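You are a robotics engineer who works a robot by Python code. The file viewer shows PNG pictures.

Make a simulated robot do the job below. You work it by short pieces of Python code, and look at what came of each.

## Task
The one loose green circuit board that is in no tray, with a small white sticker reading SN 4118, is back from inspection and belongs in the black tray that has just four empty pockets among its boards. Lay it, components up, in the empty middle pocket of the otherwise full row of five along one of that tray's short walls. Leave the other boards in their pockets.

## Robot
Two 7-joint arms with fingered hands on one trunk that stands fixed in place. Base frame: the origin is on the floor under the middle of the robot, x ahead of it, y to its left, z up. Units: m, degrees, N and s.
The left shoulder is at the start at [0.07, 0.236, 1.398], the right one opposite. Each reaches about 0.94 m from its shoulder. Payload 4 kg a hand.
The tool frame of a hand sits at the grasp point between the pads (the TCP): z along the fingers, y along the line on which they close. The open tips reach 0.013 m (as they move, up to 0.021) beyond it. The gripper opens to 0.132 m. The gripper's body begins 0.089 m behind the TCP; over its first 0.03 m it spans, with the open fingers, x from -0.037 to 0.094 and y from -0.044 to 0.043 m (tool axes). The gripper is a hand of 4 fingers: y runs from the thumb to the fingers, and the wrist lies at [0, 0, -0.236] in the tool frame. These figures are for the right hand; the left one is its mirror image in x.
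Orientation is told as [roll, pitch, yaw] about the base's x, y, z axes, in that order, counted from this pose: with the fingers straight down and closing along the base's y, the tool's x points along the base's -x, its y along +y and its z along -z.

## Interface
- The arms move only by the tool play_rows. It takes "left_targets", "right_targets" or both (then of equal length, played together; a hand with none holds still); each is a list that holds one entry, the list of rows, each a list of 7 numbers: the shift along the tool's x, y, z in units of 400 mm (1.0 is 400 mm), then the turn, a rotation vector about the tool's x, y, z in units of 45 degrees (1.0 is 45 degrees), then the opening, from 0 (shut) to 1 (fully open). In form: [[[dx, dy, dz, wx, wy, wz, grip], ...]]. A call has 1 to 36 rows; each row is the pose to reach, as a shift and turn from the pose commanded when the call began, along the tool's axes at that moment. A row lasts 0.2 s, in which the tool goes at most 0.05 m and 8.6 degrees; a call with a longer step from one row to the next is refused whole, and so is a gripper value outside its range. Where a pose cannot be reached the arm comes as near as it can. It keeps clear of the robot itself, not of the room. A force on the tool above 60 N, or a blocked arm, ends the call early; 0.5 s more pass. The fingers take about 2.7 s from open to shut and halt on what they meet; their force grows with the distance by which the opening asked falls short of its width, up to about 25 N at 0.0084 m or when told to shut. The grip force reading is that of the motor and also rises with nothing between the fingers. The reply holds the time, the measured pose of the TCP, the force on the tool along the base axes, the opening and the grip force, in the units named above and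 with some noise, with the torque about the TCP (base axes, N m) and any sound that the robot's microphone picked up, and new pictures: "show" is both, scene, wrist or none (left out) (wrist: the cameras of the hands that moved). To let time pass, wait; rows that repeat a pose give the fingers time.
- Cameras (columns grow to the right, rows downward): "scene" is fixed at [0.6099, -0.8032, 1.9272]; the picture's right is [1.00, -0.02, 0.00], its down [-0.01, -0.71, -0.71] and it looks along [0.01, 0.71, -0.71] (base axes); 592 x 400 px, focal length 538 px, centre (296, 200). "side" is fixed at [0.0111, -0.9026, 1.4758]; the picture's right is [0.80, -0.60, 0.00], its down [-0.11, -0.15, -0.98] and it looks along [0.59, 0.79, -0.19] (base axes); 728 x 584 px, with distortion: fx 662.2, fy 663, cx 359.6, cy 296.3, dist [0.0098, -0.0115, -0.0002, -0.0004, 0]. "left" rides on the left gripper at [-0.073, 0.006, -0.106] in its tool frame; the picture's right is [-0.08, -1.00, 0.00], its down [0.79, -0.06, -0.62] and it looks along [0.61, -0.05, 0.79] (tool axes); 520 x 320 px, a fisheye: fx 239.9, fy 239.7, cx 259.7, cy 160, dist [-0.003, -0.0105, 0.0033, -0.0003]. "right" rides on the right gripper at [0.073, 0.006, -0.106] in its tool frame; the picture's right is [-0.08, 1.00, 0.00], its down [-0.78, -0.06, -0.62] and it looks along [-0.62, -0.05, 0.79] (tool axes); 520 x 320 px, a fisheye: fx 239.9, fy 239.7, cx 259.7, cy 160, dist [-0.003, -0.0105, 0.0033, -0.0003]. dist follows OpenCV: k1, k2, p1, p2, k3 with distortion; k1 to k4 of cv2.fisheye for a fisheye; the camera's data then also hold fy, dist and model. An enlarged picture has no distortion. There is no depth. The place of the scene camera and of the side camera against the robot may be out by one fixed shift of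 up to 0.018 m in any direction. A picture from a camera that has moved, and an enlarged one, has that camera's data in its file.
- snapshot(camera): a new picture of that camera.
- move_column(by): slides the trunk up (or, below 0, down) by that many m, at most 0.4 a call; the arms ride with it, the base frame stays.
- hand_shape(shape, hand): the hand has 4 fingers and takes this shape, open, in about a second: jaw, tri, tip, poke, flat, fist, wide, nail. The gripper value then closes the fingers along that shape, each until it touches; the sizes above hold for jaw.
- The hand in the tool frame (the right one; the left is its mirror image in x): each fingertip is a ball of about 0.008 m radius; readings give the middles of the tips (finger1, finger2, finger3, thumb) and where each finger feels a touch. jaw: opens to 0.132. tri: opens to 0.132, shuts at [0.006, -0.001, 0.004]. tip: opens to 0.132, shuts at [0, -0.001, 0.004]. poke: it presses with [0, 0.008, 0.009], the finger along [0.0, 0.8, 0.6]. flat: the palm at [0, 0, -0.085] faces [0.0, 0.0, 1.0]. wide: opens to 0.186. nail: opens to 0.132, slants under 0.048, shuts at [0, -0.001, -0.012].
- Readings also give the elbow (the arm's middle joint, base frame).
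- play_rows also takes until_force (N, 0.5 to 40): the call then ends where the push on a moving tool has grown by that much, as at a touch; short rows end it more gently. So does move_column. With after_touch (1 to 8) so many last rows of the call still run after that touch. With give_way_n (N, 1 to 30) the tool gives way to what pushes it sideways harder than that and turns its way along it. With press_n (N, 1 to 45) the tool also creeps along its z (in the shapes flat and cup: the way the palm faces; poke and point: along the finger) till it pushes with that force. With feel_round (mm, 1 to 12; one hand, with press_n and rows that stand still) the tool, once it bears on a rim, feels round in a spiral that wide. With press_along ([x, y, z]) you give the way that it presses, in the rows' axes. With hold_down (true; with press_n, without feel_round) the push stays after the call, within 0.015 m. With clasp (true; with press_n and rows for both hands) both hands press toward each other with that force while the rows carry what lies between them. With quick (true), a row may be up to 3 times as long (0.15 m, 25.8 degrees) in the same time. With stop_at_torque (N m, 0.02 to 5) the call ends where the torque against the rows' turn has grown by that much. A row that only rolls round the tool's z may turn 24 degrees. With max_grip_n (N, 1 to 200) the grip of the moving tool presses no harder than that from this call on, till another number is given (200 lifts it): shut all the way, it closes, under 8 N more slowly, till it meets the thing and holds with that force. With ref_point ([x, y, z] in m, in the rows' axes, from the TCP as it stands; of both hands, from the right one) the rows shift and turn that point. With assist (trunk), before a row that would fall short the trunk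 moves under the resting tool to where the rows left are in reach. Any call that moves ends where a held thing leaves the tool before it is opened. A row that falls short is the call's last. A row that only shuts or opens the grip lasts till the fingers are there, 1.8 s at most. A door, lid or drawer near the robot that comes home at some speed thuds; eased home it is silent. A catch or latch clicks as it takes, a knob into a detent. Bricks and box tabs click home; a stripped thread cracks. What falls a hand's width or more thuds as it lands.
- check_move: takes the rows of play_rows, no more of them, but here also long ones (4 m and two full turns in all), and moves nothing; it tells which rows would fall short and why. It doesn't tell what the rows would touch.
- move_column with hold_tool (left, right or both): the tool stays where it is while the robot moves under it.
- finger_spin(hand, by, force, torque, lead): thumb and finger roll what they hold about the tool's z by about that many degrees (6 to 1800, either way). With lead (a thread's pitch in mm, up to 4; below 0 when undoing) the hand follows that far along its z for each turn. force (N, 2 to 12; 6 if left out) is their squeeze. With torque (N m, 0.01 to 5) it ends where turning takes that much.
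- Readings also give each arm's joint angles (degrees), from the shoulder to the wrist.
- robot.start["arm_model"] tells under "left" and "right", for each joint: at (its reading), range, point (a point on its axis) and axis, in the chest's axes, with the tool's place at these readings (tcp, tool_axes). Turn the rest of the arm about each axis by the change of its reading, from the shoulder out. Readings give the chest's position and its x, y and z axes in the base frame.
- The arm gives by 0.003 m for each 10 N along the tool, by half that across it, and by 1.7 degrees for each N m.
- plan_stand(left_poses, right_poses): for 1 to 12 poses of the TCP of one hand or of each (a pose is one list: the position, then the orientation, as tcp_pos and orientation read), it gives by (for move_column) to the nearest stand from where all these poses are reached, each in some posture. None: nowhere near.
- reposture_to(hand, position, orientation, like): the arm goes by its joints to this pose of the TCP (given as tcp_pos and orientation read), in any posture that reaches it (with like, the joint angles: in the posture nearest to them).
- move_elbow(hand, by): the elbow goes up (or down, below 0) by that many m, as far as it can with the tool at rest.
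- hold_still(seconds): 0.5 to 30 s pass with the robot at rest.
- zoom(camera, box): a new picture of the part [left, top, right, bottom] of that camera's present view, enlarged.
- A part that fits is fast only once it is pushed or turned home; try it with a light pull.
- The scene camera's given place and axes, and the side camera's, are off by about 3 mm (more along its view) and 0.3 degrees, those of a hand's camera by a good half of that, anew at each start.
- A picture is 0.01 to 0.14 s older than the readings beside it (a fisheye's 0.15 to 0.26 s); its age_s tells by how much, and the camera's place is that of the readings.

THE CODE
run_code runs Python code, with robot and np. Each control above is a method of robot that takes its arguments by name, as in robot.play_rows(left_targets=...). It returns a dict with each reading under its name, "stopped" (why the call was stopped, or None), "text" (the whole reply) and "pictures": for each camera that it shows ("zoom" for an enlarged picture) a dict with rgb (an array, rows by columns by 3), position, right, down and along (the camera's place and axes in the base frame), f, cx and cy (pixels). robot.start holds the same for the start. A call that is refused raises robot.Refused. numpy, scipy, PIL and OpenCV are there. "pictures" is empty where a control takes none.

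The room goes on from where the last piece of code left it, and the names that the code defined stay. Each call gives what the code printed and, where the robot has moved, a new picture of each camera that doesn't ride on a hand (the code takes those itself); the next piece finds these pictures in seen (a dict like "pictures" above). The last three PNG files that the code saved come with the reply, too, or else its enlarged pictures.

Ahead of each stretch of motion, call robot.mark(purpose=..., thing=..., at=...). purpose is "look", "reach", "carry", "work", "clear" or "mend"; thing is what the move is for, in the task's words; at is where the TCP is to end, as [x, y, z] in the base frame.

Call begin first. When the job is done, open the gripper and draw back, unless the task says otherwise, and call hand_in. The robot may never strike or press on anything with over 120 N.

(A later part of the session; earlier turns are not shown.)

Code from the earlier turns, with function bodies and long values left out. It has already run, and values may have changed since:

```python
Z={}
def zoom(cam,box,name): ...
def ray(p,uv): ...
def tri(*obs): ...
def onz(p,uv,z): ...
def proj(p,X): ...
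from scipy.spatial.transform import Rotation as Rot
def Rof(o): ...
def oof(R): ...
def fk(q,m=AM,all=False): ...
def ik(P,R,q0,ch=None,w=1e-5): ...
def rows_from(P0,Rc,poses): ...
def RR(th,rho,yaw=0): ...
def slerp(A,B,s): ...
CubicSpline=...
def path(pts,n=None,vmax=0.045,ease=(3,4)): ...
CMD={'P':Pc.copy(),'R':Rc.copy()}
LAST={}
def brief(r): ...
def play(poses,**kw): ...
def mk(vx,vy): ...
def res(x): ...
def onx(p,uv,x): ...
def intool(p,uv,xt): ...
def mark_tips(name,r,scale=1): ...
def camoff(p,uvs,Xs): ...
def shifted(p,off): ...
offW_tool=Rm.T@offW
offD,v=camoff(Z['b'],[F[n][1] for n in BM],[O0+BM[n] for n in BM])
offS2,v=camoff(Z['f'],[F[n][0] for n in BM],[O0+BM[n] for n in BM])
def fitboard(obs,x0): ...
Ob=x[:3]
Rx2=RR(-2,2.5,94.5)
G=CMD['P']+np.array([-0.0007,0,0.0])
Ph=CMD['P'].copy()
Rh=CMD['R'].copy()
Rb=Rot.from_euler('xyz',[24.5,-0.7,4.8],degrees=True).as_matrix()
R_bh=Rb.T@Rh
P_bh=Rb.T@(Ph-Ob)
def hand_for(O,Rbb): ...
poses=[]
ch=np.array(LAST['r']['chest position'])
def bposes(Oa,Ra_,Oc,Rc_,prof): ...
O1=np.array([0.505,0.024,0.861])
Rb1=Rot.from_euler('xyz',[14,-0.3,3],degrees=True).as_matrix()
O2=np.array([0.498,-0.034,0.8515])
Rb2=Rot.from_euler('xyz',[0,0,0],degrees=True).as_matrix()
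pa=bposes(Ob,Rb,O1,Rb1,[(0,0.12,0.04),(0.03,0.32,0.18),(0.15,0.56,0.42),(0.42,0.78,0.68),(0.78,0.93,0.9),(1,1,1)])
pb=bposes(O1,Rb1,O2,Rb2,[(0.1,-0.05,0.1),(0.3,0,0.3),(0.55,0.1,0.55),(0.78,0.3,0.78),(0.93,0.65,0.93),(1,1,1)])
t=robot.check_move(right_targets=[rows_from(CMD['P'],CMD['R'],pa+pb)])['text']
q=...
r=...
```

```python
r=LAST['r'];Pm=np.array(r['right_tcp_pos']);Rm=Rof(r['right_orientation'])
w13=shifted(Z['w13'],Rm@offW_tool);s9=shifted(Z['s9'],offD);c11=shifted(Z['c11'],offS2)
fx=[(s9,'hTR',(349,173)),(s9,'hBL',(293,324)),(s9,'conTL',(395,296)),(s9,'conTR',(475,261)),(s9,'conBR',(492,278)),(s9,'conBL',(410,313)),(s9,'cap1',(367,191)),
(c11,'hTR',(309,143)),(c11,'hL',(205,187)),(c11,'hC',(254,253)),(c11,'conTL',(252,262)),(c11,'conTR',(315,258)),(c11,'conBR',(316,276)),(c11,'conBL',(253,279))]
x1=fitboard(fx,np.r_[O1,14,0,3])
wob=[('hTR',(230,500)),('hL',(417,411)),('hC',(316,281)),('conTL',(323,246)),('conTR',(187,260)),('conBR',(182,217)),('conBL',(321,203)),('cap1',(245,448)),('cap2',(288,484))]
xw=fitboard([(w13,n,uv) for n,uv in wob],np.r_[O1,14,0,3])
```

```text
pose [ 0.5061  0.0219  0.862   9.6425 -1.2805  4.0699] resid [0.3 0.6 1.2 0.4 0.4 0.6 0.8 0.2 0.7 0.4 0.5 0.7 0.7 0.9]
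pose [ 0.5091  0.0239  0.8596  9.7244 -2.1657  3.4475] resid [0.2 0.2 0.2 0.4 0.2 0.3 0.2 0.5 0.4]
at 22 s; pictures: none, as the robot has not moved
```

```python
Ob1=np.array([0.5061,0.0219,0.8618]);Rb1=Rot.from_euler('xyz',[9.7,-1.0,3.6],degrees=True).as_matrix()
R_bh=Rb1.T@CMD['R'];P_bh=Rb1.T@(CMD['P']-Ob1)
O2=np.array([0.498,-0.034,0.8525]);Rb2=Rot.from_euler('xyz',[1.5,-0.5,0],degrees=True).as_matrix()
pb=bposes(Ob1,Rb1,O2,Rb2,[(0.12,0,0.1),(0.36,0.05,0.33),(0.63,0.2,0.6),(0.85,0.45,0.85),(0.97,0.75,0.97),(1,1,1)])
t=robot.check_move(right_targets=[rows_from(CMD['P'],CMD['R'],pb)])['text'];print(t)
if 'every row' in t:
    robot.mark(purpose="mend",thing="loose green circuit board SN 4118, to lay it flat for a new grip",at=[0.498,-0.032,0.858])
    r=play(pb)
    Rk=CMD['R'].copy();P0=CMD['P'].copy()
    r=play([(P0+[0,0,-d],Rk,0.0) for d in (0.002,0.0035,0.005,0.006,0.007)],until_force=2)
    CMD['R']=Rk
    zoom('right',[170,80,350,230],'w13');zoom('side',[200,500,330,584],'s9');zoom('scene',[210,245,285,315],'c11')
```

```text
every row is in reach
right fingertips at the last pose, as now bent (base frame): [[0.408, -0.048, 0.877], [0.477, -0.031, 0.858], [0.413, -0.005, 0.858], [0.522, -0.032, 0.858]]
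t 23.6
stopped None
right_tcp_pos [0.4991, -0.0296, 0.8618]
right_orientation [3.3, 20.7, 89.1]
right_wrist_force [-0.1, -0.3, -0.5]
right_wrist_torque [0.05, -0.01, 0.02]
right_gripper_width 0.0293
right_grip_force 4.8
right_fingertips [[0.0236, 0.0891, -0.0022], [0.0007, 0.0212, 0.0046], [-0.0236, 0.089, -0.0014], [0.0002, -0.0232, 0.0027]]
right_joint angles [75.4, -13.3, -121.4, 50.9, -79.8, 1.4, -20.1]
chest position [0.0035, 0.0014, 1.397]
  > right_touch: [-, [-0.0002, 0.015, 0.0041], -, [0.0002, -0.0178, 0.0038]]
  > right_elbow: [0.3872, -0.1285, 1.2973]
  > right joints allow a turn about the tool's z of: [190.0, -160.0]
t 24.6
stopped stopped in row 3 (right hand): the force on the tool changed by as much as was asked; the commanded pose now lies on the row's line, as far along as the tool got
right_tcp_pos [0.4971, -0.0301, 0.8617]
right_orientation [3.3, 20.7, 89.1]
right_wrist_force [0.4, 0.5, 0.1]
right_wrist_torque [-0.04, -0.02, 0.0]
right_gripper_width 0.0289
right_grip_force 5.1
right_fingertips [[0.0236, 0.0891, -0.0022], [0.0007, 0.0212, 0.0046], [-0.0236, 0.089, -0.0014], [0.0002, -0.0232, 0.0027]]
right_joint angles [75.2, -13.2, -121.4, 51.0, -79.7, 1.2, -20.0]
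chest position [0.0034, 0.0015, 1.397]
  > right_touch: [-, [-0.0002, 0.0146, 0.004], -, [-0.0011, -0.0168, 0.005]]
  > right_elbow: [0.3879, -0.1279, 1.2947]
  > right joints allow a turn about the tool's z of: [190.0, -160.0]
  > stopped in row 3 (right hand): the force on the tool changed by as much as was asked; the commanded pose now lies on the row's line, as far along as the tool got
w13 (520, 520, 3) {'position': array([ 0.4989, -0.0619,  0.9866]), 'right': array([-0.9939,  0.1075,  0.0259]), 'down': array([0.1104, 0.9487, 0.2962]), 'along': array([ 0.0072,  0.2972, -0.9547]), 'f': 632.8, 'cx': 258.8, 'cy': 275.2, 'age_s': 0.211}
s9 (581, 728, 3) {'position': array([ 0.0111, -0.9026,  1.4758]), 'right': array([ 0.8, -0.6,  0. ]), 'down': array([-0.1143, -0.1523, -0.9817]), 'along': array([ 0.589 ,  0.7853, -0.1904]), 'f': 3713.4, 'cx': 893.5, 'cy': -1083.5, 'age_s': 0.044}
c11 (400, 592, 3) {'position': array([ 0.6099, -0.8032,  1.9272]), 'right': array([ 0.9998, -0.0196,  0.    ]), 'down': array([-0.0139, -0.7076, -0.7065]), 'along': array([ 0.0138,  0.7064, -0.7077]), 'f': 3073.4, 'cx': 573.1, 'cy': -257.1, 'age_s': 0.075}
at 25 s; pictures: scene, side, w13.png, s9.png, c11.png
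```

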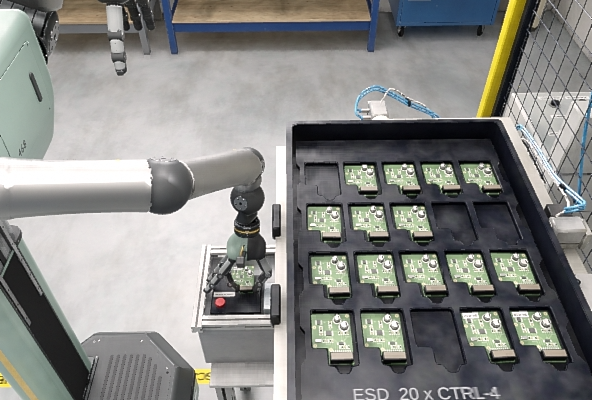

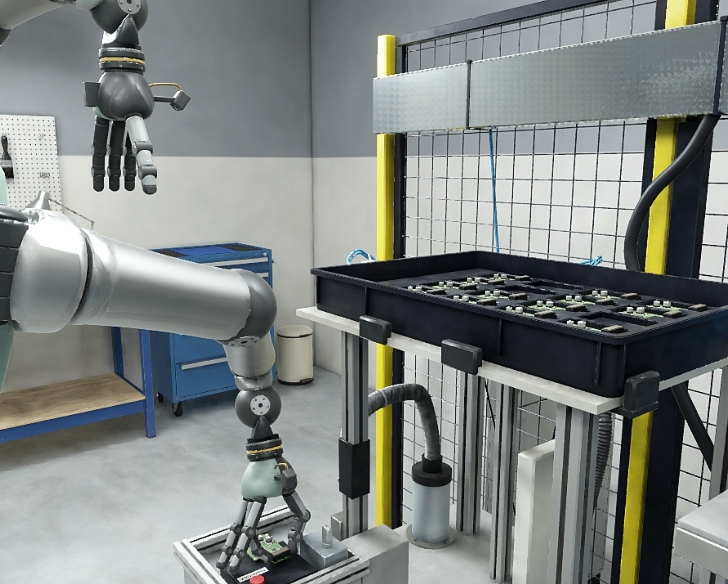

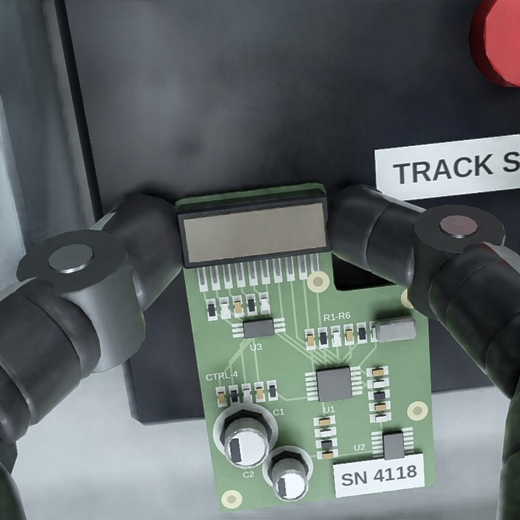

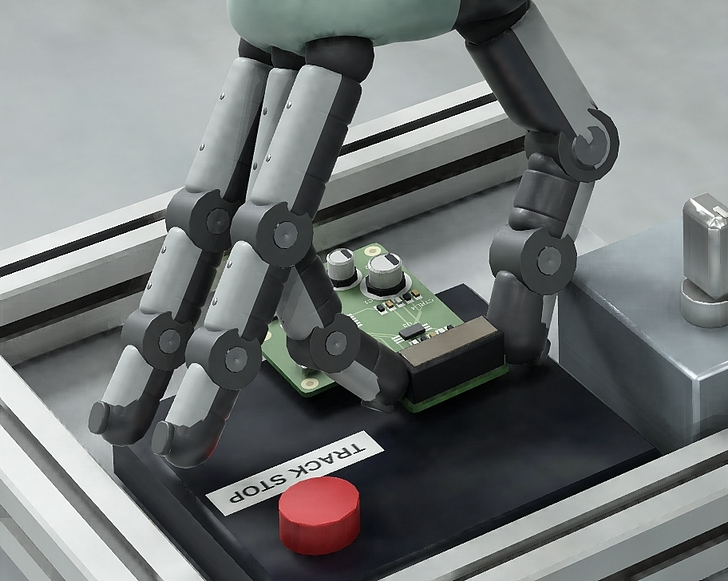

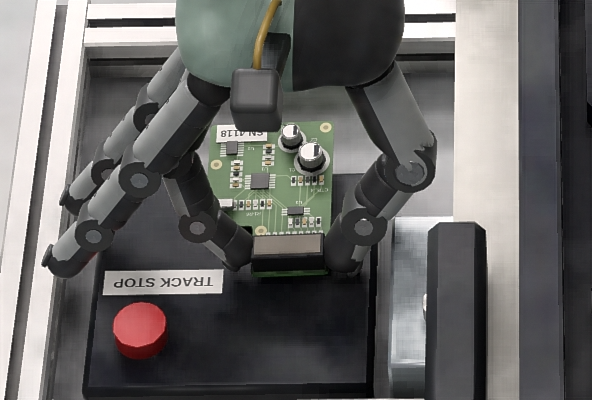

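```python
s9=shifted(Z['s9'],offD);c11=shifted(Z['c11'],offS2)
fx=[(s9,'hTR',(373,251)),(s9,'hBL',(309,383)),(s9,'conTL',(402,353)),(s9,'conTR',(481,319)),(s9,'conBR',(497,332)),(s9,'conBL',(416,366)),(s9,'cap1',(385,263)),(s9,'cap2',(341,256)),
(c11,'hTR',(325,127)),(c11,'hL',(216,164)),(c11,'hC',(261,230)),(c11,'conTL',(255,238)),(c11,'conTR',(321,236)),(c11,'conBR',(321,254)),(c11,'conBL',(255,256))]
x2=fitboard(fx,np.r_[O2,0,0,0])
print('label',tri((s9,(205,495)),(c11,(106,270))),tri((s9,(366,432)),(c11,(224,270))),tri((s9,(384,449)),(c11,(222,294))))
print('box corner',tri((s9,(465,284)),(c11,(358,175))))
```

```text
pose [ 0.4975 -0.0352  0.852   2.2134 -1.0397  0.468 ] resid [0.5 0.2 1.  0.5 0.2 0.6 0.4 0.2 0.3 0.2 0.6 0.3 0.5 0.2 0.2]
label (array([ 0.4189, -0.0339,  0.8449]), [0.0005881835430909003, 0.0005881835430911077]) (array([ 0.4692, -0.0353,  0.8455]), [0.0006349042788759151, 0.0006349042788756781]) (array([ 0.4688, -0.0475,  0.8462]), [6.095949177539023e-05, 6.0959491775265174e-05])
box corner (array([0.5259, 0.0072, 0.8521]), [0.0020399149279698675, 0.0020399149279697647])
at 25 s; pictures: none, as the robot has not moved
```

```python
P0=CMD['P']+np.array([0,0,-0.0015])
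r=play([(P0,Rk,0.0),(P0,Rk,0.245),(P0,Rk,0.285)])
zoom('right',[170,80,350,230],'w14');zoom('side',[220,515,310,584],'s10');zoom('scene',[225,255,275,300],'c12')
```

```text
t 26.3
stopped None
right_tcp_pos [0.4969, -0.03, 0.8612]
right_orientation [3.2, 20.7, 89.0]
right_wrist_force [-1.0, 0.1, 4.4]
right_wrist_torque [-0.05, -0.08, 0.04]
right_gripper_width 0.0375
right_grip_force 0.2
right_fingertips [[0.0233, 0.089, -0.0009], [-0.0003, 0.0246, 0.0058], [-0.023, 0.0872, 0.0005], [-0.0002, -0.0285, 0.0029]]
right_joint angles [75.1, -13.3, -121.5, 50.7, -79.6, 1.2, -20.0]
chest position [0.0025, -0.0001, 1.3983]
  > right_mean force: [-1.21, -0.27, 4.23]
  > right_touch: [-, -, -, [-0.0054, -0.0316, 0.0139]]
  > right_elbow: [0.3877, -0.1288, 1.2982]
  > right joints allow a turn about the tool's z of: [190.0, -160.0]
w14 (520, 520, 3) {'position': array([ 0.4981, -0.0604,  0.9865]), 'right': array([-0.994 ,  0.1069,  0.0242]), 'down': array([0.1092, 0.9486, 0.2971]), 'along': array([ 0.0087,  0.298 , -0.9546]), 'f': 632.8, 'cx': 258.8, 'cy': 275.2, 'age_s': 0.205}
s10 (581, 728, 3) {'position': array([ 0.0111, -0.9026,  1.4758]), 'right': array([ 0.8, -0.6,  0. ]), 'down': array([-0.1143, -0.1523, -0.9817]), 'along': array([ 0.589 ,  0.7853, -0.1904]), 'f': 5364.5, 'cx': 1128.9, 'cy': -1755.4, 'age_s': 0.105}
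c12 (400, 592, 3) {'position': array([ 0.6099, -0.8032,  1.9272]), 'right': array([ 0.9998, -0.0196,  0.    ]), 'down': array([-0.0139, -0.7076, -0.7065]), 'along': array([ 0.0138,  0.7064, -0.7077]), 'f': 4780.8, 'cx': 704.9, 'cy': -488.9, 'age_s': 0.069}
at 26 s; pictures: scene, side, w14.png, s10.png, c12.png
```

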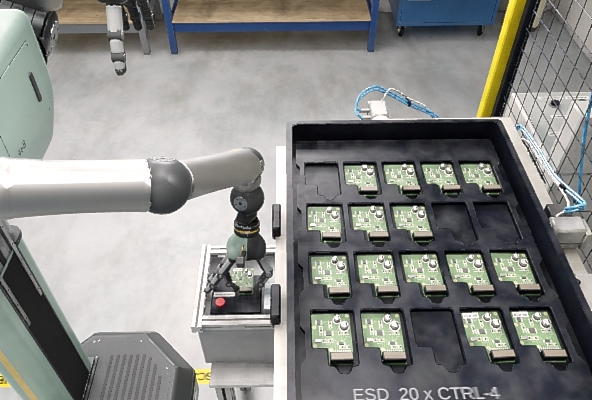

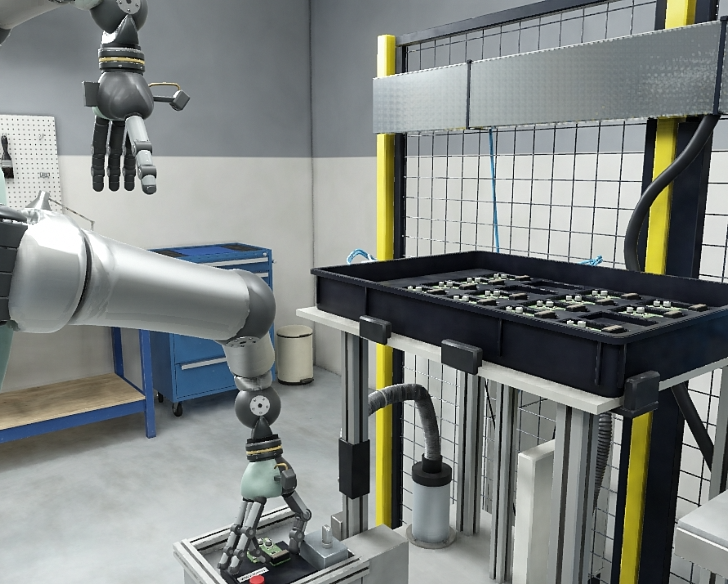

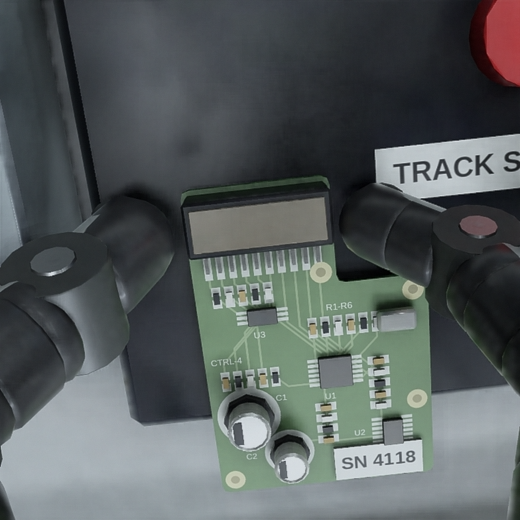

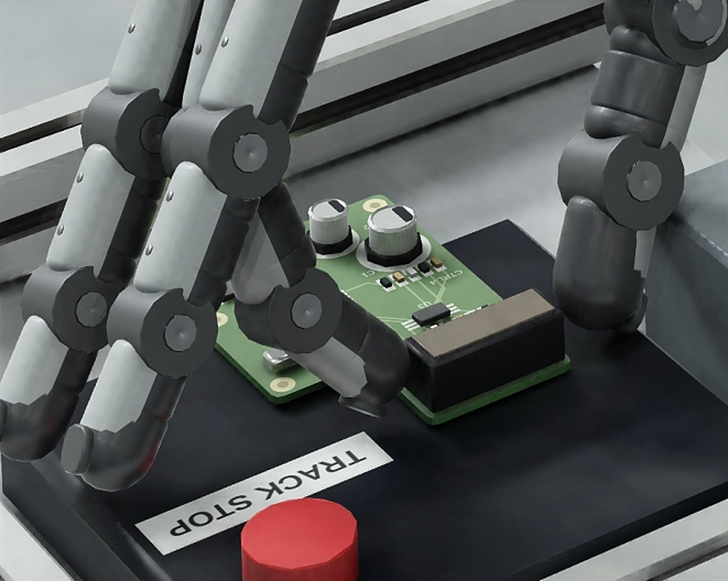

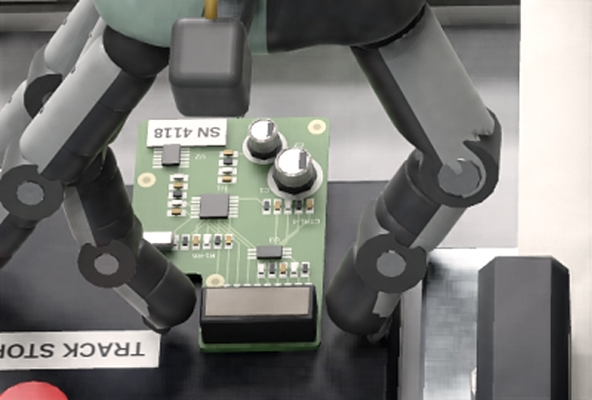

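```python
s10=shifted(Z['s10'],offD);c12=shifted(Z['c12'],offS2)
fx=[(s10,'hTR',(374,205)),(s10,'hBL',(283,385)),(s10,'conTL',(415,338)),(s10,'conTR',(533,290)),(s10,'conBR',(555,308)),(s10,'conBL',(436,357)),(s10,'cap1',(392,217)),(s10,'cap2',(328,209)),
(c12,'hTR',(316,126)),(c12,'hL',(146,180)),(c12,'hC',(214,281)),(c12,'conTL',(206,290)),(c12,'conTR',(310,287)),(c12,'conBR',(311,314)),(c12,'conBL',(206,316)),(c12,'cap1',(294,162)),(c12,'cap2',(263,129))]
x3=fitboard(fx,np.r_[O2,0,0,0])
Ob3=np.array([x3[0],x3[1],0.8468]);yaw3=x3[5]
Rg3=RR(36,0.5,yaw3)
Rb3=Rot.from_euler('z',yaw3,degrees=True).as_matrix()
g3=Ob3+Rb3@np.array([-0.002,0,0.0102])-Rg3@np.array([0,0,0.0042])
print(g3)
P0=CMD['P'].copy();Ra=CMD['R'].copy();hov=g3+np.array([0,0,0.016])
cs=CubicSpline([0,0.2,0.5,0.8,1],[P0,P0+[-0.001,0.0,0.02],[0.493,-0.032,0.893],hov+[0,0,0.011],hov])
n=19;poses=[]
for i in range(1,n+1):
    s=i/n;u=np.clip((i-2)/(n-3.0),0,1);u=0.6*u+0.4*(3*u*u-2*u**3)
    poses.append((cs(s),slerp(Ra,Rg3,u),float(0.285-np.clip((i-6)/9,0,1)*0.125)))
for P,Rr,g in poses[::2]: print(P,[(P+Rr@np.array(t)).round(3).tolist() for t in ([0.023,0.089,-0.001],[-0.023,0.089,-0.001],[0.09,0,-0.1],[0,-0.065,-0.045])],round(g,2))
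print(np.degrees(Rot.from_matrix(Ra.T@Rg3).magnitude()))
t=robot.check_move(right_targets=[rows_from(CMD['P'],CMD['R'],poses+[(g3,Rg3,0.16)])])['text'];print(t)
```

```text
pose [ 0.4963 -0.0362  0.8487 -0.3064 -0.1321  0.5876] resid [0.4 0.3 0.8 0.4 0.2 0.5 0.3 0.2 0.1 0.2 0.7 0.5 0.5 0.2 0.4 0.2 0.3]
[ 0.4919 -0.0363  0.8604]
[ 0.497  -0.0301  0.8664] [[0.408, -0.048, 0.88], [0.409, -0.005, 0.864], [0.502, -0.079, 0.992], [0.565, -0.016, 0.905]] 0.28
[ 0.4965 -0.0301  0.8768] [[0.406, -0.043, 0.887], [0.41, 0.0, 0.872], [0.494, -0.083, 1.0], [0.563, -0.022, 0.918]] 0.28
[ 0.4955 -0.0302  0.8846] [[0.404, -0.03, 0.886], [0.415, 0.013, 0.876], [0.474, -0.091, 1.003], [0.559, -0.035, 0.932]] 0.28
[ 0.4943 -0.0308  0.8899] [[0.404, -0.013, 0.883], [0.425, 0.028, 0.878], [0.449, -0.096, 0.998], [0.55, -0.052, 0.942]] 0.27
[ 0.4932 -0.0317  0.8927] [[0.41, 0.005, 0.878], [0.439, 0.041, 0.88], [0.422, -0.096, 0.988], [0.537, -0.069, 0.948]] 0.24
[ 0.4925 -0.0331  0.8931] [[0.421, 0.022, 0.874], [0.456, 0.051, 0.884], [0.398, -0.089, 0.971], [0.52, -0.084, 0.948]] 0.22
[ 0.4921 -0.0348  0.8914] [[0.436, 0.035, 0.872], [0.474, 0.055, 0.888], [0.38, -0.077, 0.952], [0.502, -0.095, 0.942]] 0.19
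[ 0.4919 -0.0361  0.8878] [[0.452, 0.045, 0.87], [0.491, 0.056, 0.892], [0.368, -0.061, 0.933], [0.485, -0.101, 0.933]] 0.16
[ 0.4919 -0.0368  0.8827] [[0.466, 0.05, 0.869], [0.504, 0.054, 0.895], [0.362, -0.045, 0.915], [0.471, -0.103, 0.921]] 0.16
[ 0.4919 -0.0363  0.8764] [[0.472, 0.053, 0.864], [0.509, 0.053, 0.892], [0.36, -0.038, 0.904], [0.466, -0.102, 0.912]] 0.16
102.51665715721987
every row is in reach
right fingertips at the last pose, as now bent (base frame): [[0.473, 0.053, 0.847], [0.496, -0.011, 0.855], [0.511, 0.051, 0.874], [0.495, -0.064, 0.857]]
at 26 s; pictures: scene, side
```

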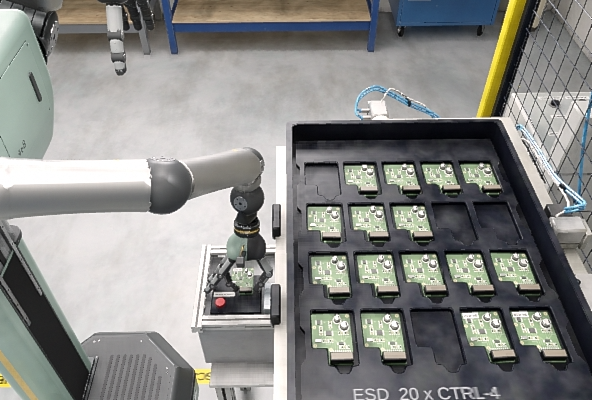

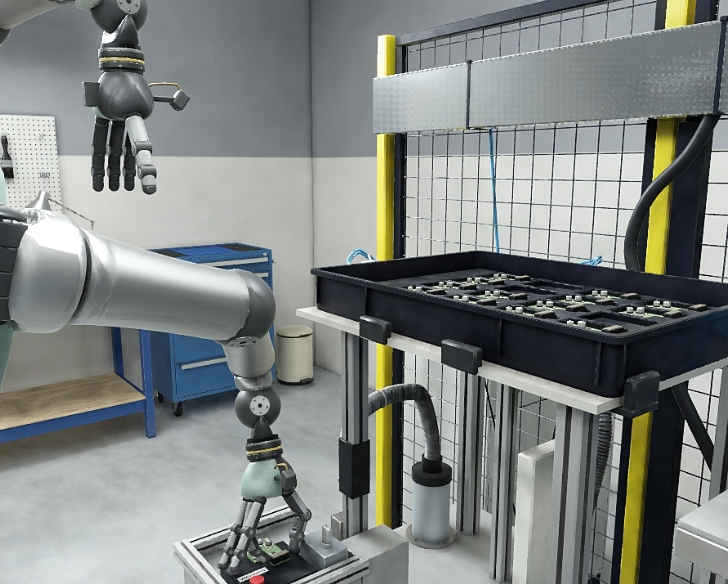

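```python
robot.mark(purpose="reach",thing="loose green circuit board SN 4118",at=[float(v) for v in g3])
r=play(poses)
zoom('right',[200,50,340,180],'w15');mark_tips('w15',r,2)
zoom('scene',[220,252,275,297],'c13');mark_tips('c13',r,2)
zoom('side',[220,505,310,584],'s11');mark_tips('s11',r,1)
```

```text
t 30.5
stopped None
right_tcp_pos [0.4928, -0.0374, 0.8755]
right_orientation [0.5, -36.1, 0.3]
right_wrist_force [-0.3, 0.7, 0.3]
right_wrist_torque [0.0, 0.01, -0.01]
right_gripper_width 0.0213
right_grip_force 0.1
right_fingertips [[0.0231, 0.0958, -0.0073], [0.0009, 0.0176, 0.0051], [-0.0228, 0.0998, -0.0094], [0.0004, -0.0197, 0.0021]]
right_joint angles [67.6, 17.6, -113.2, 102.3, -54.0, -62.6, 74.7]
chest position [0.0039, 0.0002, 1.3976]
  > right_elbow: [0.3824, -0.3119, 1.256]
  > right joints allow a turn about the tool's z of: [280.0, -280.0]
w15 (520, 520, 3) {'position': array([ 0.3712, -0.0331,  0.9183]), 'right': array([0.052 , 0.9972, 0.0529]), 'down': array([ 0.2707, -0.065 ,  0.9604]), 'along': array([ 0.9613, -0.0357, -0.2733]), 'f': 798.1, 'cx': 219.0, 'cy': 431.4, 'age_s': 0.207}
w15 [ 0.0231  0.0958 -0.0073] [0.4688 0.0582 0.8685] [934.9402 221.8342]
w15 [0.0009 0.0176 0.0051] [ 0.4949 -0.0197  0.871 ] [323.7779 353.4125]
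w15 [-0.0228  0.0998 -0.0094] [0.5046 0.0624 0.8972] [836.2703 490.5698]
w15 [ 0.0004 -0.0197  0.0021] [ 0.4939 -0.0571  0.8734] [ 97.8404 380.7693]
c13 (400, 592, 3) {'position': array([ 0.6099, -0.8032,  1.9272]), 'right': array([ 0.9998, -0.0196,  0.    ]), 'down': array([-0.0139, -0.7076, -0.7065]), 'along': array([ 0.0138,  0.7064, -0.7077]), 'f': 4780.8, 'cx': 727.1, 'cy': -462.2, 'age_s': 0.071}
c13 [ 0.0231  0.0958 -0.0073] [0.4688 0.0582 0.8685] [170.2731  32.9592]
c13 [0.0009 0.0176 0.0051] [ 0.4949 -0.0197  0.871 ] [247.5324 249.5827]
c13 [-0.0228  0.0998 -0.0094] [0.5046 0.0624 0.8972] [290.7765 -45.6695]
c13 [ 0.0004 -0.0197  0.0021] [ 0.4939 -0.0571  0.8734] [236.0043 358.197 ]
s11 (581, 728, 3) {'position': array([ 0.0111, -0.9026,  1.4758]), 'right': array([ 0.8, -0.6,  0. ]), 'down': array([-0.1143, -0.1523, -0.9817]), 'along': array([ 0.589 ,  0.7853, -0.1904]), 'f': 4885.1, 'cx': 1060.5, 'cy': -1535.9, 'age_s': 0.04}
s11 [ 0.0231  0.0958 -0.0073] [0.4688 0.0582 0.8685] [159.178  168.1092]
s11 [0.0009 0.0176 0.0051] [ 0.4949 -0.0197  0.871 ] [423.0572 269.0691]
s11 [-0.0228  0.0998 -0.0094] [0.5046 0.0624 0.8972] [284.1006   1.3238]
s11 [ 0.0004 -0.0197  0.0021] [ 0.4939 -0.0571  0.8734] [504.1914 336.1759]
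at 30 s; pictures: scene, side, w15.png, c13.png, s11.png
```

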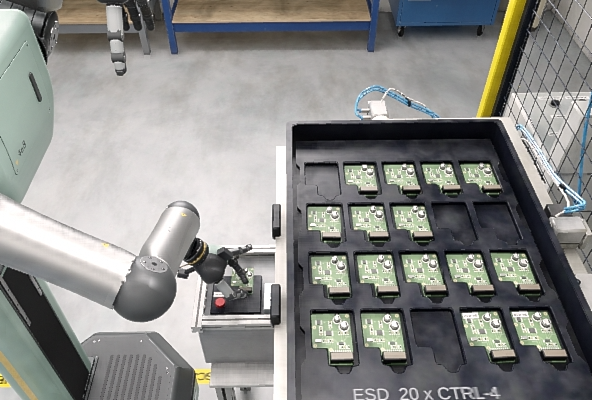

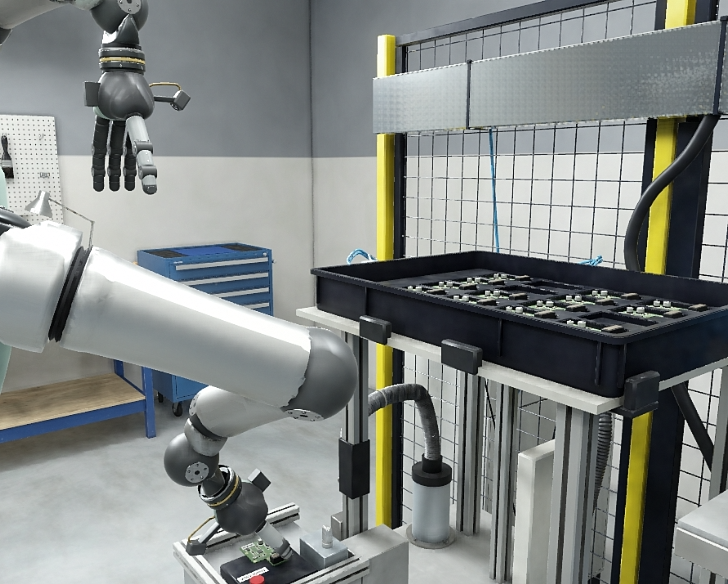

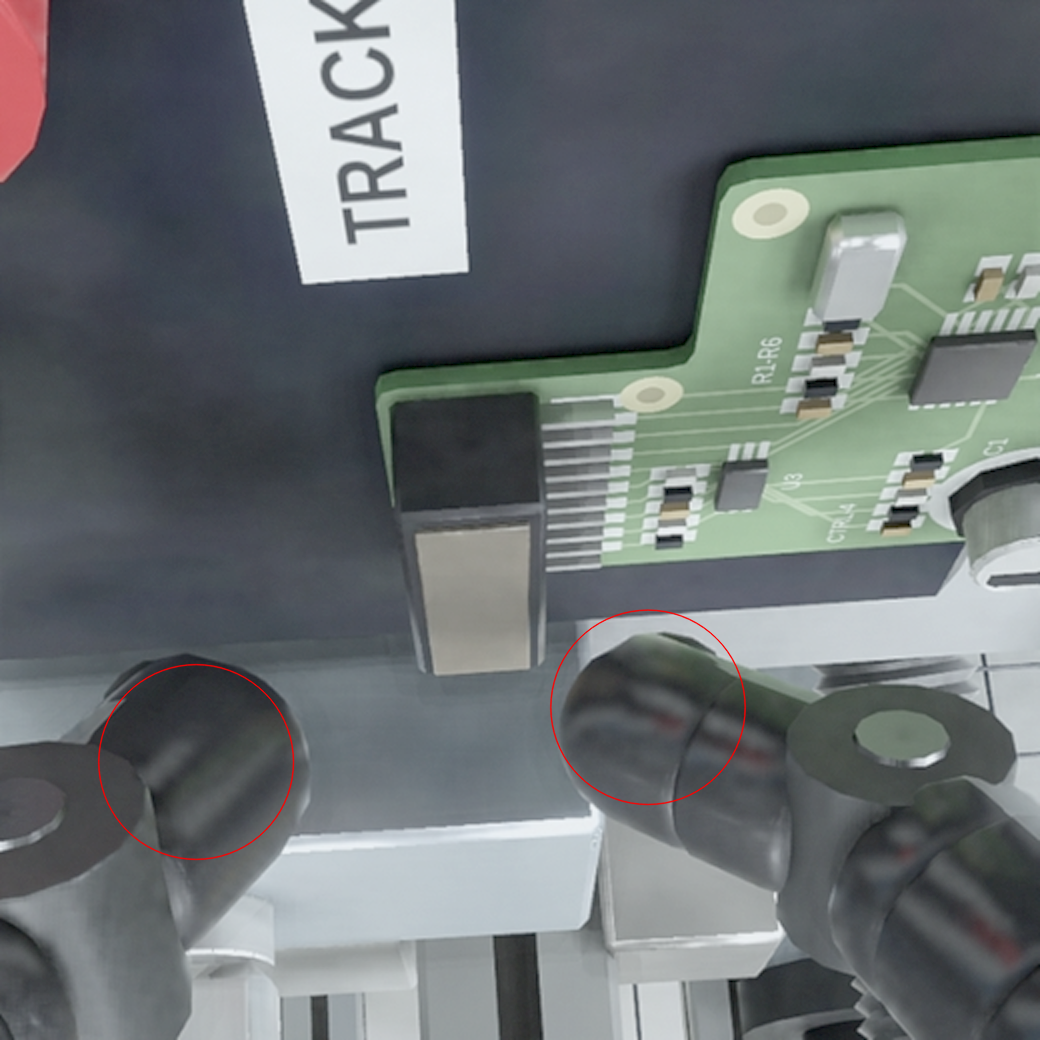

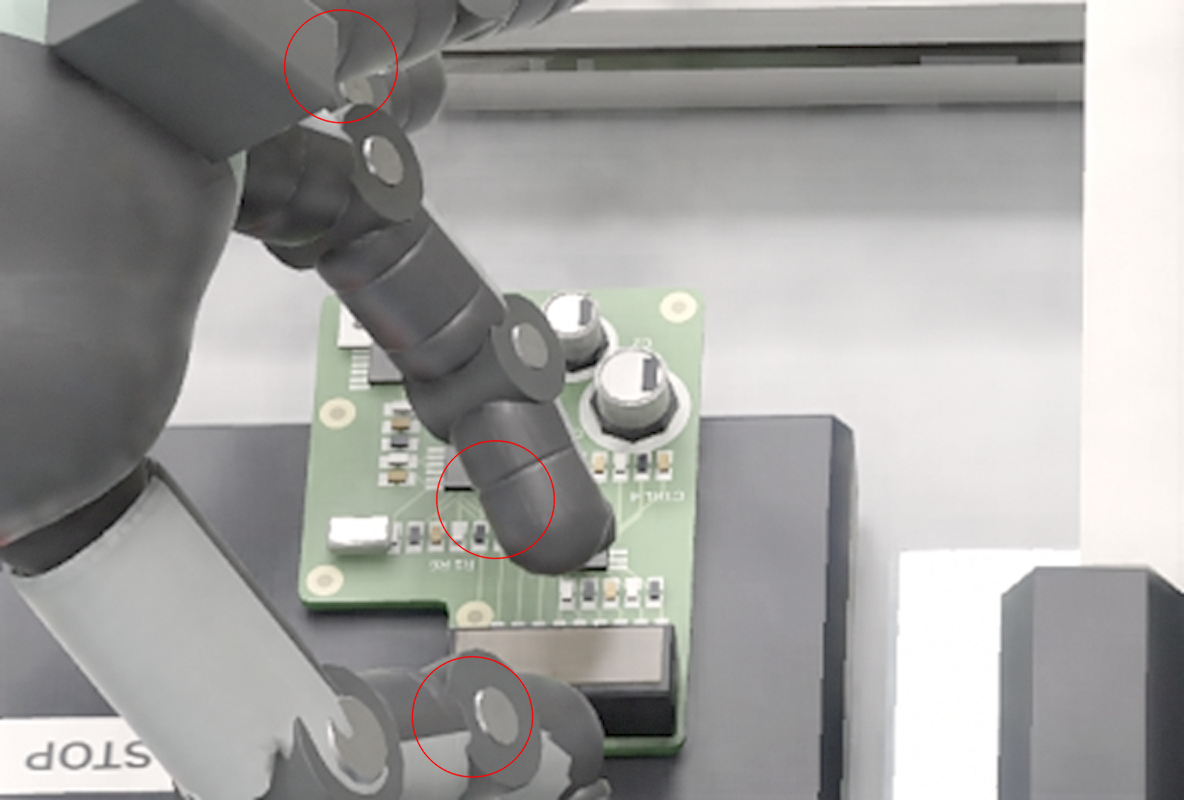

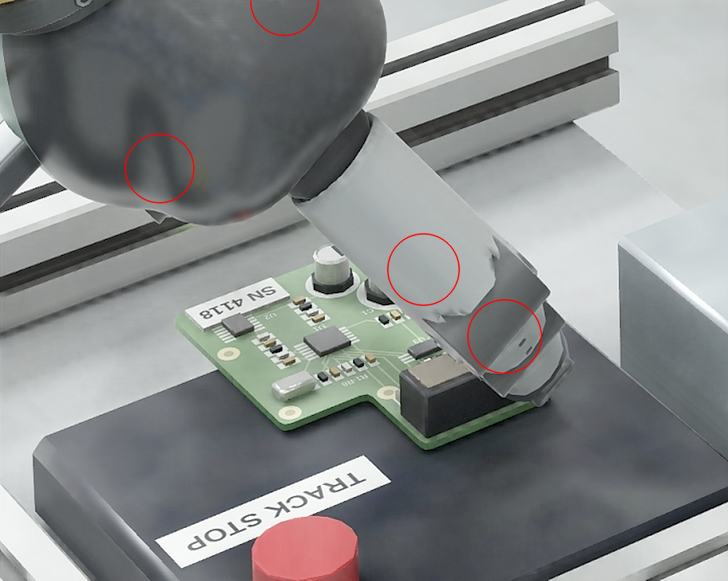

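```python
r=LAST['r'];Pm=np.array(r['right_tcp_pos']);Rm=Rof(r['right_orientation'])
w15=shifted(Z['w15'],Rm@offW_tool);c13=shifted(Z['c13'],offS2)
T={}
for n,a,b in [('conBL',(415,533),(456,686)),('conTL',(529,525),(457,630)),('conTR',(530,669),(663,627)),('conBR',(434,674),(661,682)),('hC',(652,395),(474,617)),('hBL',(770,213),(325,580)),
  ('finger',(656,728),(553,516)),('thumb',(194,770),(533,743))]:
    X,e=tri((w15,np.array(a)/2),(c13,np.array(b)/2));T[n]=X;print(n,X,np.round(e,4))
cc=np.mean([T[n] for n in ('conBL','conTL','conTR','conBR')],axis=0)
midm=(T['finger']+[0,-0.0078,0]+T['thumb']+[0,0.0095,0])/2
print(cc,midm,Pm+Rm@np.array([0,0,0.004]))
```

```text
conBL [ 0.4821 -0.0392  0.859 ] [0.0003 0.0003]
conTL [ 0.4818 -0.0304  0.8593] [0.0002 0.0002]
conTR [ 0.5098 -0.0303  0.8594] [0.0004 0.0004]
conBR [ 0.5098 -0.0393  0.8592] [0.0003 0.0003]
hC [ 0.4827 -0.02    0.8481] [0.0004 0.0004]
hBL [ 0.4618 -0.0137  0.8482] [0.0002 0.0002]
finger [ 0.4951 -0.0207  0.8716] [0.0002 0.0002]
thumb [ 0.4943 -0.0588  0.8729] [0.0001 0.0001]
[ 0.4959 -0.0348  0.8592] [ 0.4947 -0.0389  0.8722] [ 0.4952 -0.0374  0.8723]
at 30 s; pictures: none, as the robot has not moved
```

```python
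P0=CMD['P'].copy();d=np.array([0.4945-midm[0],cc[1]-midm[1],-0.017])
poses=[(P0+d*np.array([a,a,b]),Rg3,g) for a,b,g in [(0.55,0.18,0.16),(0.95,0.42,0.16),(1,0.62,0.16),(1,0.76,0.16),(1,0.84,0.16),(1,0.9,0.16),(1,0.95,0.16),(1,1,0.16)]]
r=play(poses,until_force=2);CMD['R']=Rg3
zoom('right',[205,90,315,170],'w16');mark_tips('w16',r,2)
zoom('scene',[230,262,265,297],'c14');mark_tips('c14',r,2)
zoom('side',[240,525,305,580],'s12')
```

```text
t 32.3
stopped stopped in row 7 (right hand): the force on the tool changed by as much as was asked; the commanded pose now lies on the row's line, as far along as the tool got
right_tcp_pos [0.4929, -0.0316, 0.862]
right_orientation [0.5, -36.1, 0.3]
right_wrist_force [0.2, -0.3, -0.3]
right_wrist_torque [-0.02, -0.01, -0.01]
right_gripper_width 0.0215
right_grip_force 0.2
right_fingertips [[0.0227, 0.0964, -0.006], [0.0009, 0.0176, 0.0051], [-0.0228, 0.0998, -0.0094], [0.0004, -0.0197, 0.0021]]
right_joint angles [67.0, 16.3, -114.9, 100.1, -50.4, -62.4, 72.7]
chest position [0.0039, 0.0002, 1.3976]
  > right_touch: [-, [0.0051, 0.0171, 0.014], -, -]
  > right_elbow: [0.3784, -0.3063, 1.2528]
  > right joints allow a turn about the tool's z of: [280.0, -280.0]
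  > stopped in row 7 (right hand): the force on the tool changed by as much as was asked; the commanded pose now lies on the row's line, as far along as the tool got
w16 (520, 520, 3) {'position': array([ 0.3718, -0.0283,  0.9047]), 'right': array([0.0519, 0.9973, 0.0532]), 'down': array([ 0.2708, -0.0654,  0.9604]), 'along': array([ 0.9613, -0.0355, -0.2734]), 'f': 1081.4, 'cx': 258.4, 'cy': 402.4, 'age_s': 0.204}
w16 [ 0.0227  0.0964 -0.006 ] [0.47   0.0646 0.8542] [1238.1966  113.6241]
w16 [0.0009 0.0176 0.0051] [ 0.495  -0.0139  0.8575] [408.8168 295.4886]
w16 [-0.0228  0.0998 -0.0094] [0.5047 0.0682 0.8837] [1106.1723  481.8178]
w16 [ 0.0004 -0.0197  0.0021] [ 0.494  -0.0513  0.8599] [101.4062 332.8245]
c14 (400, 592, 3) {'position': array([ 0.6099, -0.8032,  1.9272]), 'right': array([ 0.9998, -0.0196,  0.    ]), 'down': array([-0.0139, -0.7076, -0.7065]), 'along': array([ 0.0138,  0.7064, -0.7077]), 'f': 6146.8, 'cx': 850.3, 'cy': -708.6, 'age_s': 0.102}
c14 [ 0.0227  0.0964 -0.006 ] [0.47   0.0646 0.8542] [146.7798 -53.872 ]
c14 [0.0009 0.0176 0.0051] [ 0.495  -0.0139  0.8575] [240.0545 222.4732]
c14 [-0.0228  0.0998 -0.0094] [0.5047 0.0682 0.8837] [ 294.9078 -153.774 ]
c14 [ 0.0004 -0.0197  0.0021] [ 0.494  -0.0513  0.8599] [225.529 360.986]
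s12 (581, 728, 3) {'position': array([ 0.0111, -0.9026,  1.4758]), 'right': array([ 0.8, -0.6,  0. ]), 'down': array([-0.1143, -0.1523, -0.9817]), 'along': array([ 0.589 ,  0.7853, -0.1904]), 'f': 7022.3, 'cx': 1285.7, 'cy': -2419.7, 'age_s': 0.071}
at 32 s; pictures: scene, side, w16.png, c14.png, s12.png
```

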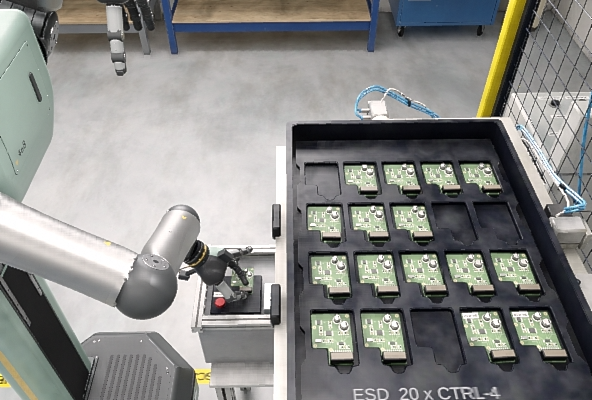

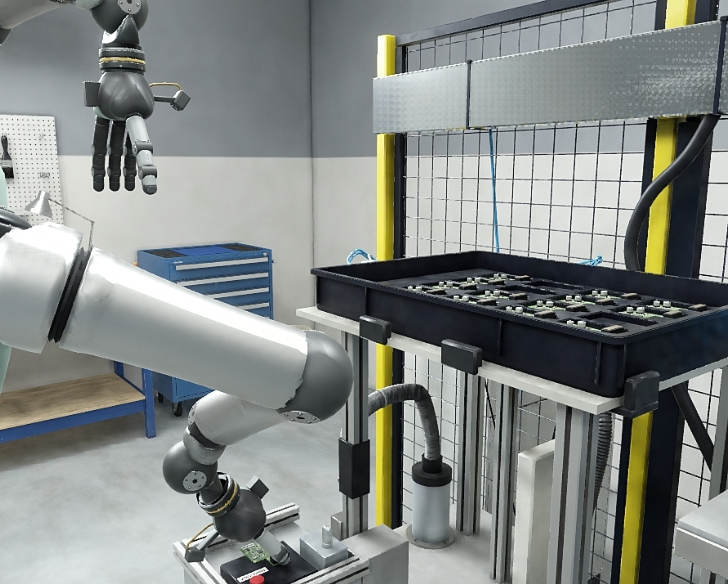

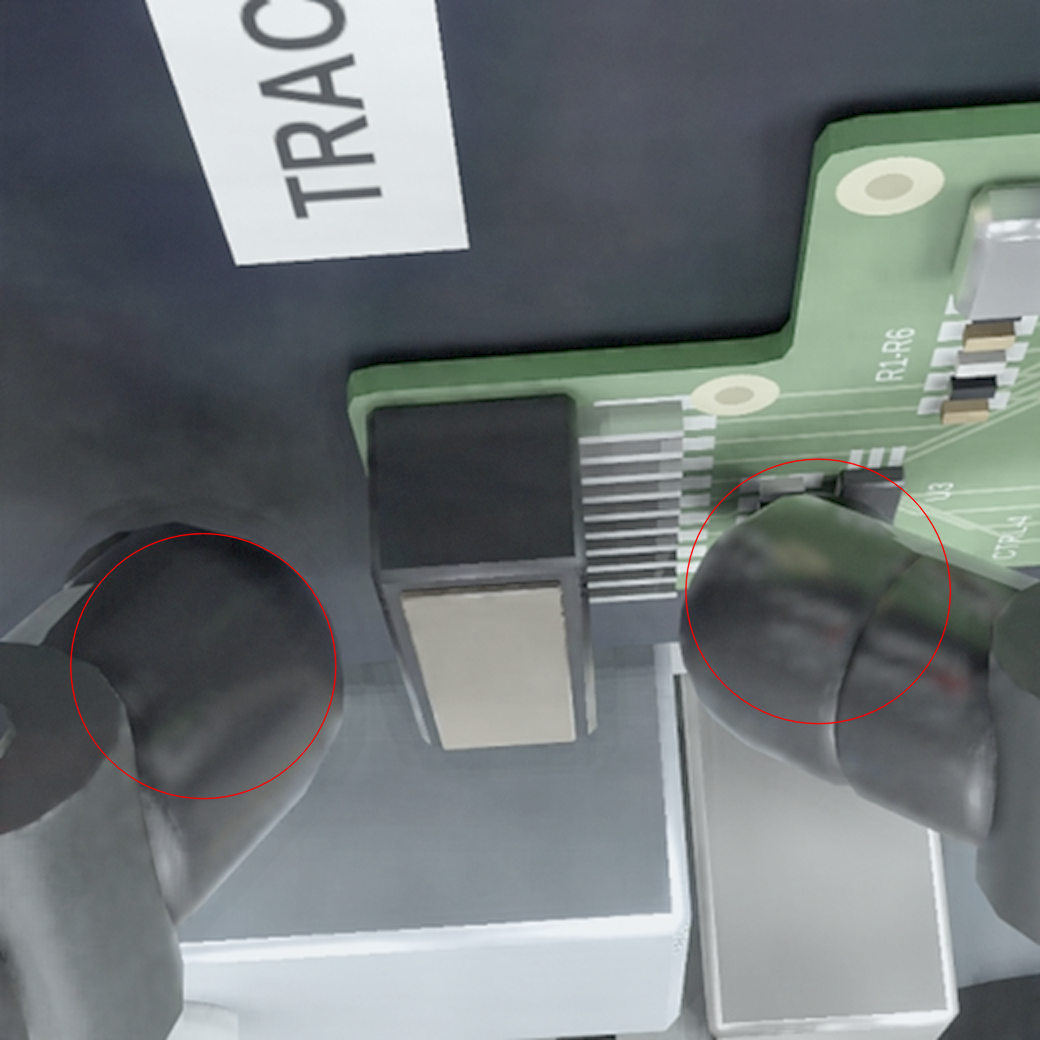

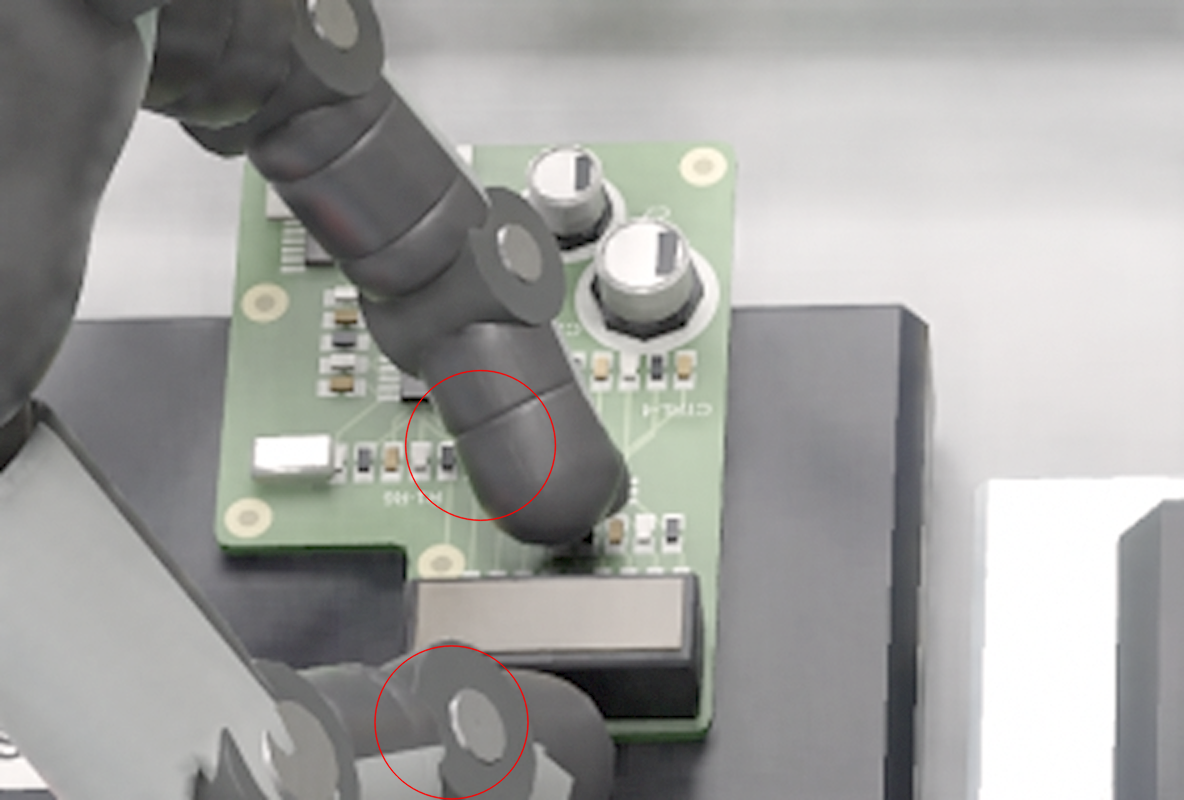

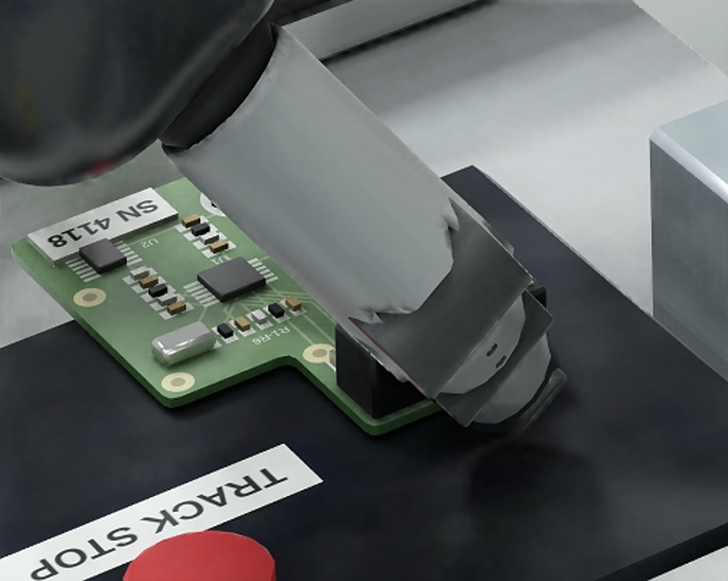

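```python
G=np.array([0.4925,-0.0332,0.8617])
# the stop left the commanded pose on the rows' line: about (P0+d) in x,y and the measured height
CMD['P']=np.array([P0[0]+d[0],P0[1]+d[1],CMD['P'][2]]);print(CMD['P'])
G=CMD['P']+np.array([0,-0.001,0.0])
r=play([(G,Rg3,0.135),(G,Rg3,0.0),(G,Rg3,0.0),(G,Rg3,0.0)],max_grip_n=4)
zoom('right',[205,90,315,170],'w17');mark_tips('w17',r,2)
zoom('scene',[230,262,265,297],'c15');mark_tips('c15',r,2)
zoom('side',[240,525,305,580],'s13')
```

```text
[ 0.4916 -0.0322  0.862 ]
t 33.8
stopped None
right_tcp_pos [0.4924, -0.0313, 0.8623]
right_orientation [0.5, -36.1, 0.3]
right_wrist_force [-0.2, -0.7, 0.8]
right_wrist_torque [0.03, -0.04, 0.02]
right_gripper_width 0.0073
right_grip_force 2.6
right_fingertips [[0.0231, 0.097, -0.007], [-0.0002, 0.01, 0.0052], [-0.0228, 0.0998, -0.0094], [-0.0001, -0.0152, 0.0037]]
right_joint angles [67.0, 16.5, -114.9, 100.3, -50.5, -62.6, 72.8]
chest position [0.0039, 0.0003, 1.3976]
  > right_mean force: [-0.14, 0.19, 0.98]
  > right_touch: [-, [0.0017, 0.0047, 0.0071], -, [-0.0002, -0.0075, 0.004]]
  > right_elbow: [0.3791, -0.3072, 1.2546]
  > right joints allow a turn about the tool's z of: [280.0, -280.0]
w17 (520, 520, 3) {'position': array([ 0.3698, -0.0294,  0.9046]), 'right': array([0.0512, 0.9972, 0.0529]), 'down': array([ 0.2717, -0.0649,  0.9601]), 'along': array([ 0.961 , -0.0347, -0.2743]), 'f': 1081.4, 'cx': 258.4, 'cy': 402.4, 'age_s': 0.188}
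w17 [ 0.0231  0.097  -0.007 ] [0.4686 0.0655 0.855 ] [1255.8311  125.9535]
w17 [-0.0002  0.01    0.0052] [ 0.4955 -0.0212  0.8583] [356.8146 314.4492]
w17 [-0.0228  0.0998 -0.0094] [0.5042 0.0685 0.884 ] [1109.032   488.2062]
w17 [-0.0001 -0.0152  0.0037] [ 0.4948 -0.0465  0.8593] [152.7992 333.7466]
c15 (400, 592, 3) {'position': array([ 0.6099, -0.8032,  1.9272]), 'right': array([ 0.9998, -0.0196,  0.    ]), 'down': array([-0.0139, -0.7076, -0.7065]), 'along': array([ 0.0138,  0.7064, -0.7077]), 'f': 6146.8, 'cx': 850.3, 'cy': -708.6, 'age_s': 0.052}
c15 [ 0.0231  0.097  -0.007 ] [0.4686 0.0655 0.855 ] [140.3338 -59.3678]
c15 [-0.0002  0.01    0.0052] [ 0.4955 -0.0212  0.8583] [240.5316 248.0769]
c15 [-0.0228  0.0998 -0.0094] [0.5042 0.0685 0.884 ] [ 292.6062 -155.6674]
c15 [-0.0001 -0.0152  0.0037] [ 0.4948 -0.0465  0.8593] [230.7775 343.6824]
s13 (581, 728, 3) {'position': array([ 0.0111, -0.9026,  1.4758]), 'right': array([ 0.8, -0.6,  0. ]), 'down': array([-0.1143, -0.1523, -0.9817]), 'along': array([ 0.589 ,  0.7853, -0.1904]), 'f': 7022.3, 'cx': 1285.7, 'cy': -2419.7, 'age_s': 0.088}
at 34 s; pictures: scene, side, w17.png, c15.png, s13.png
```

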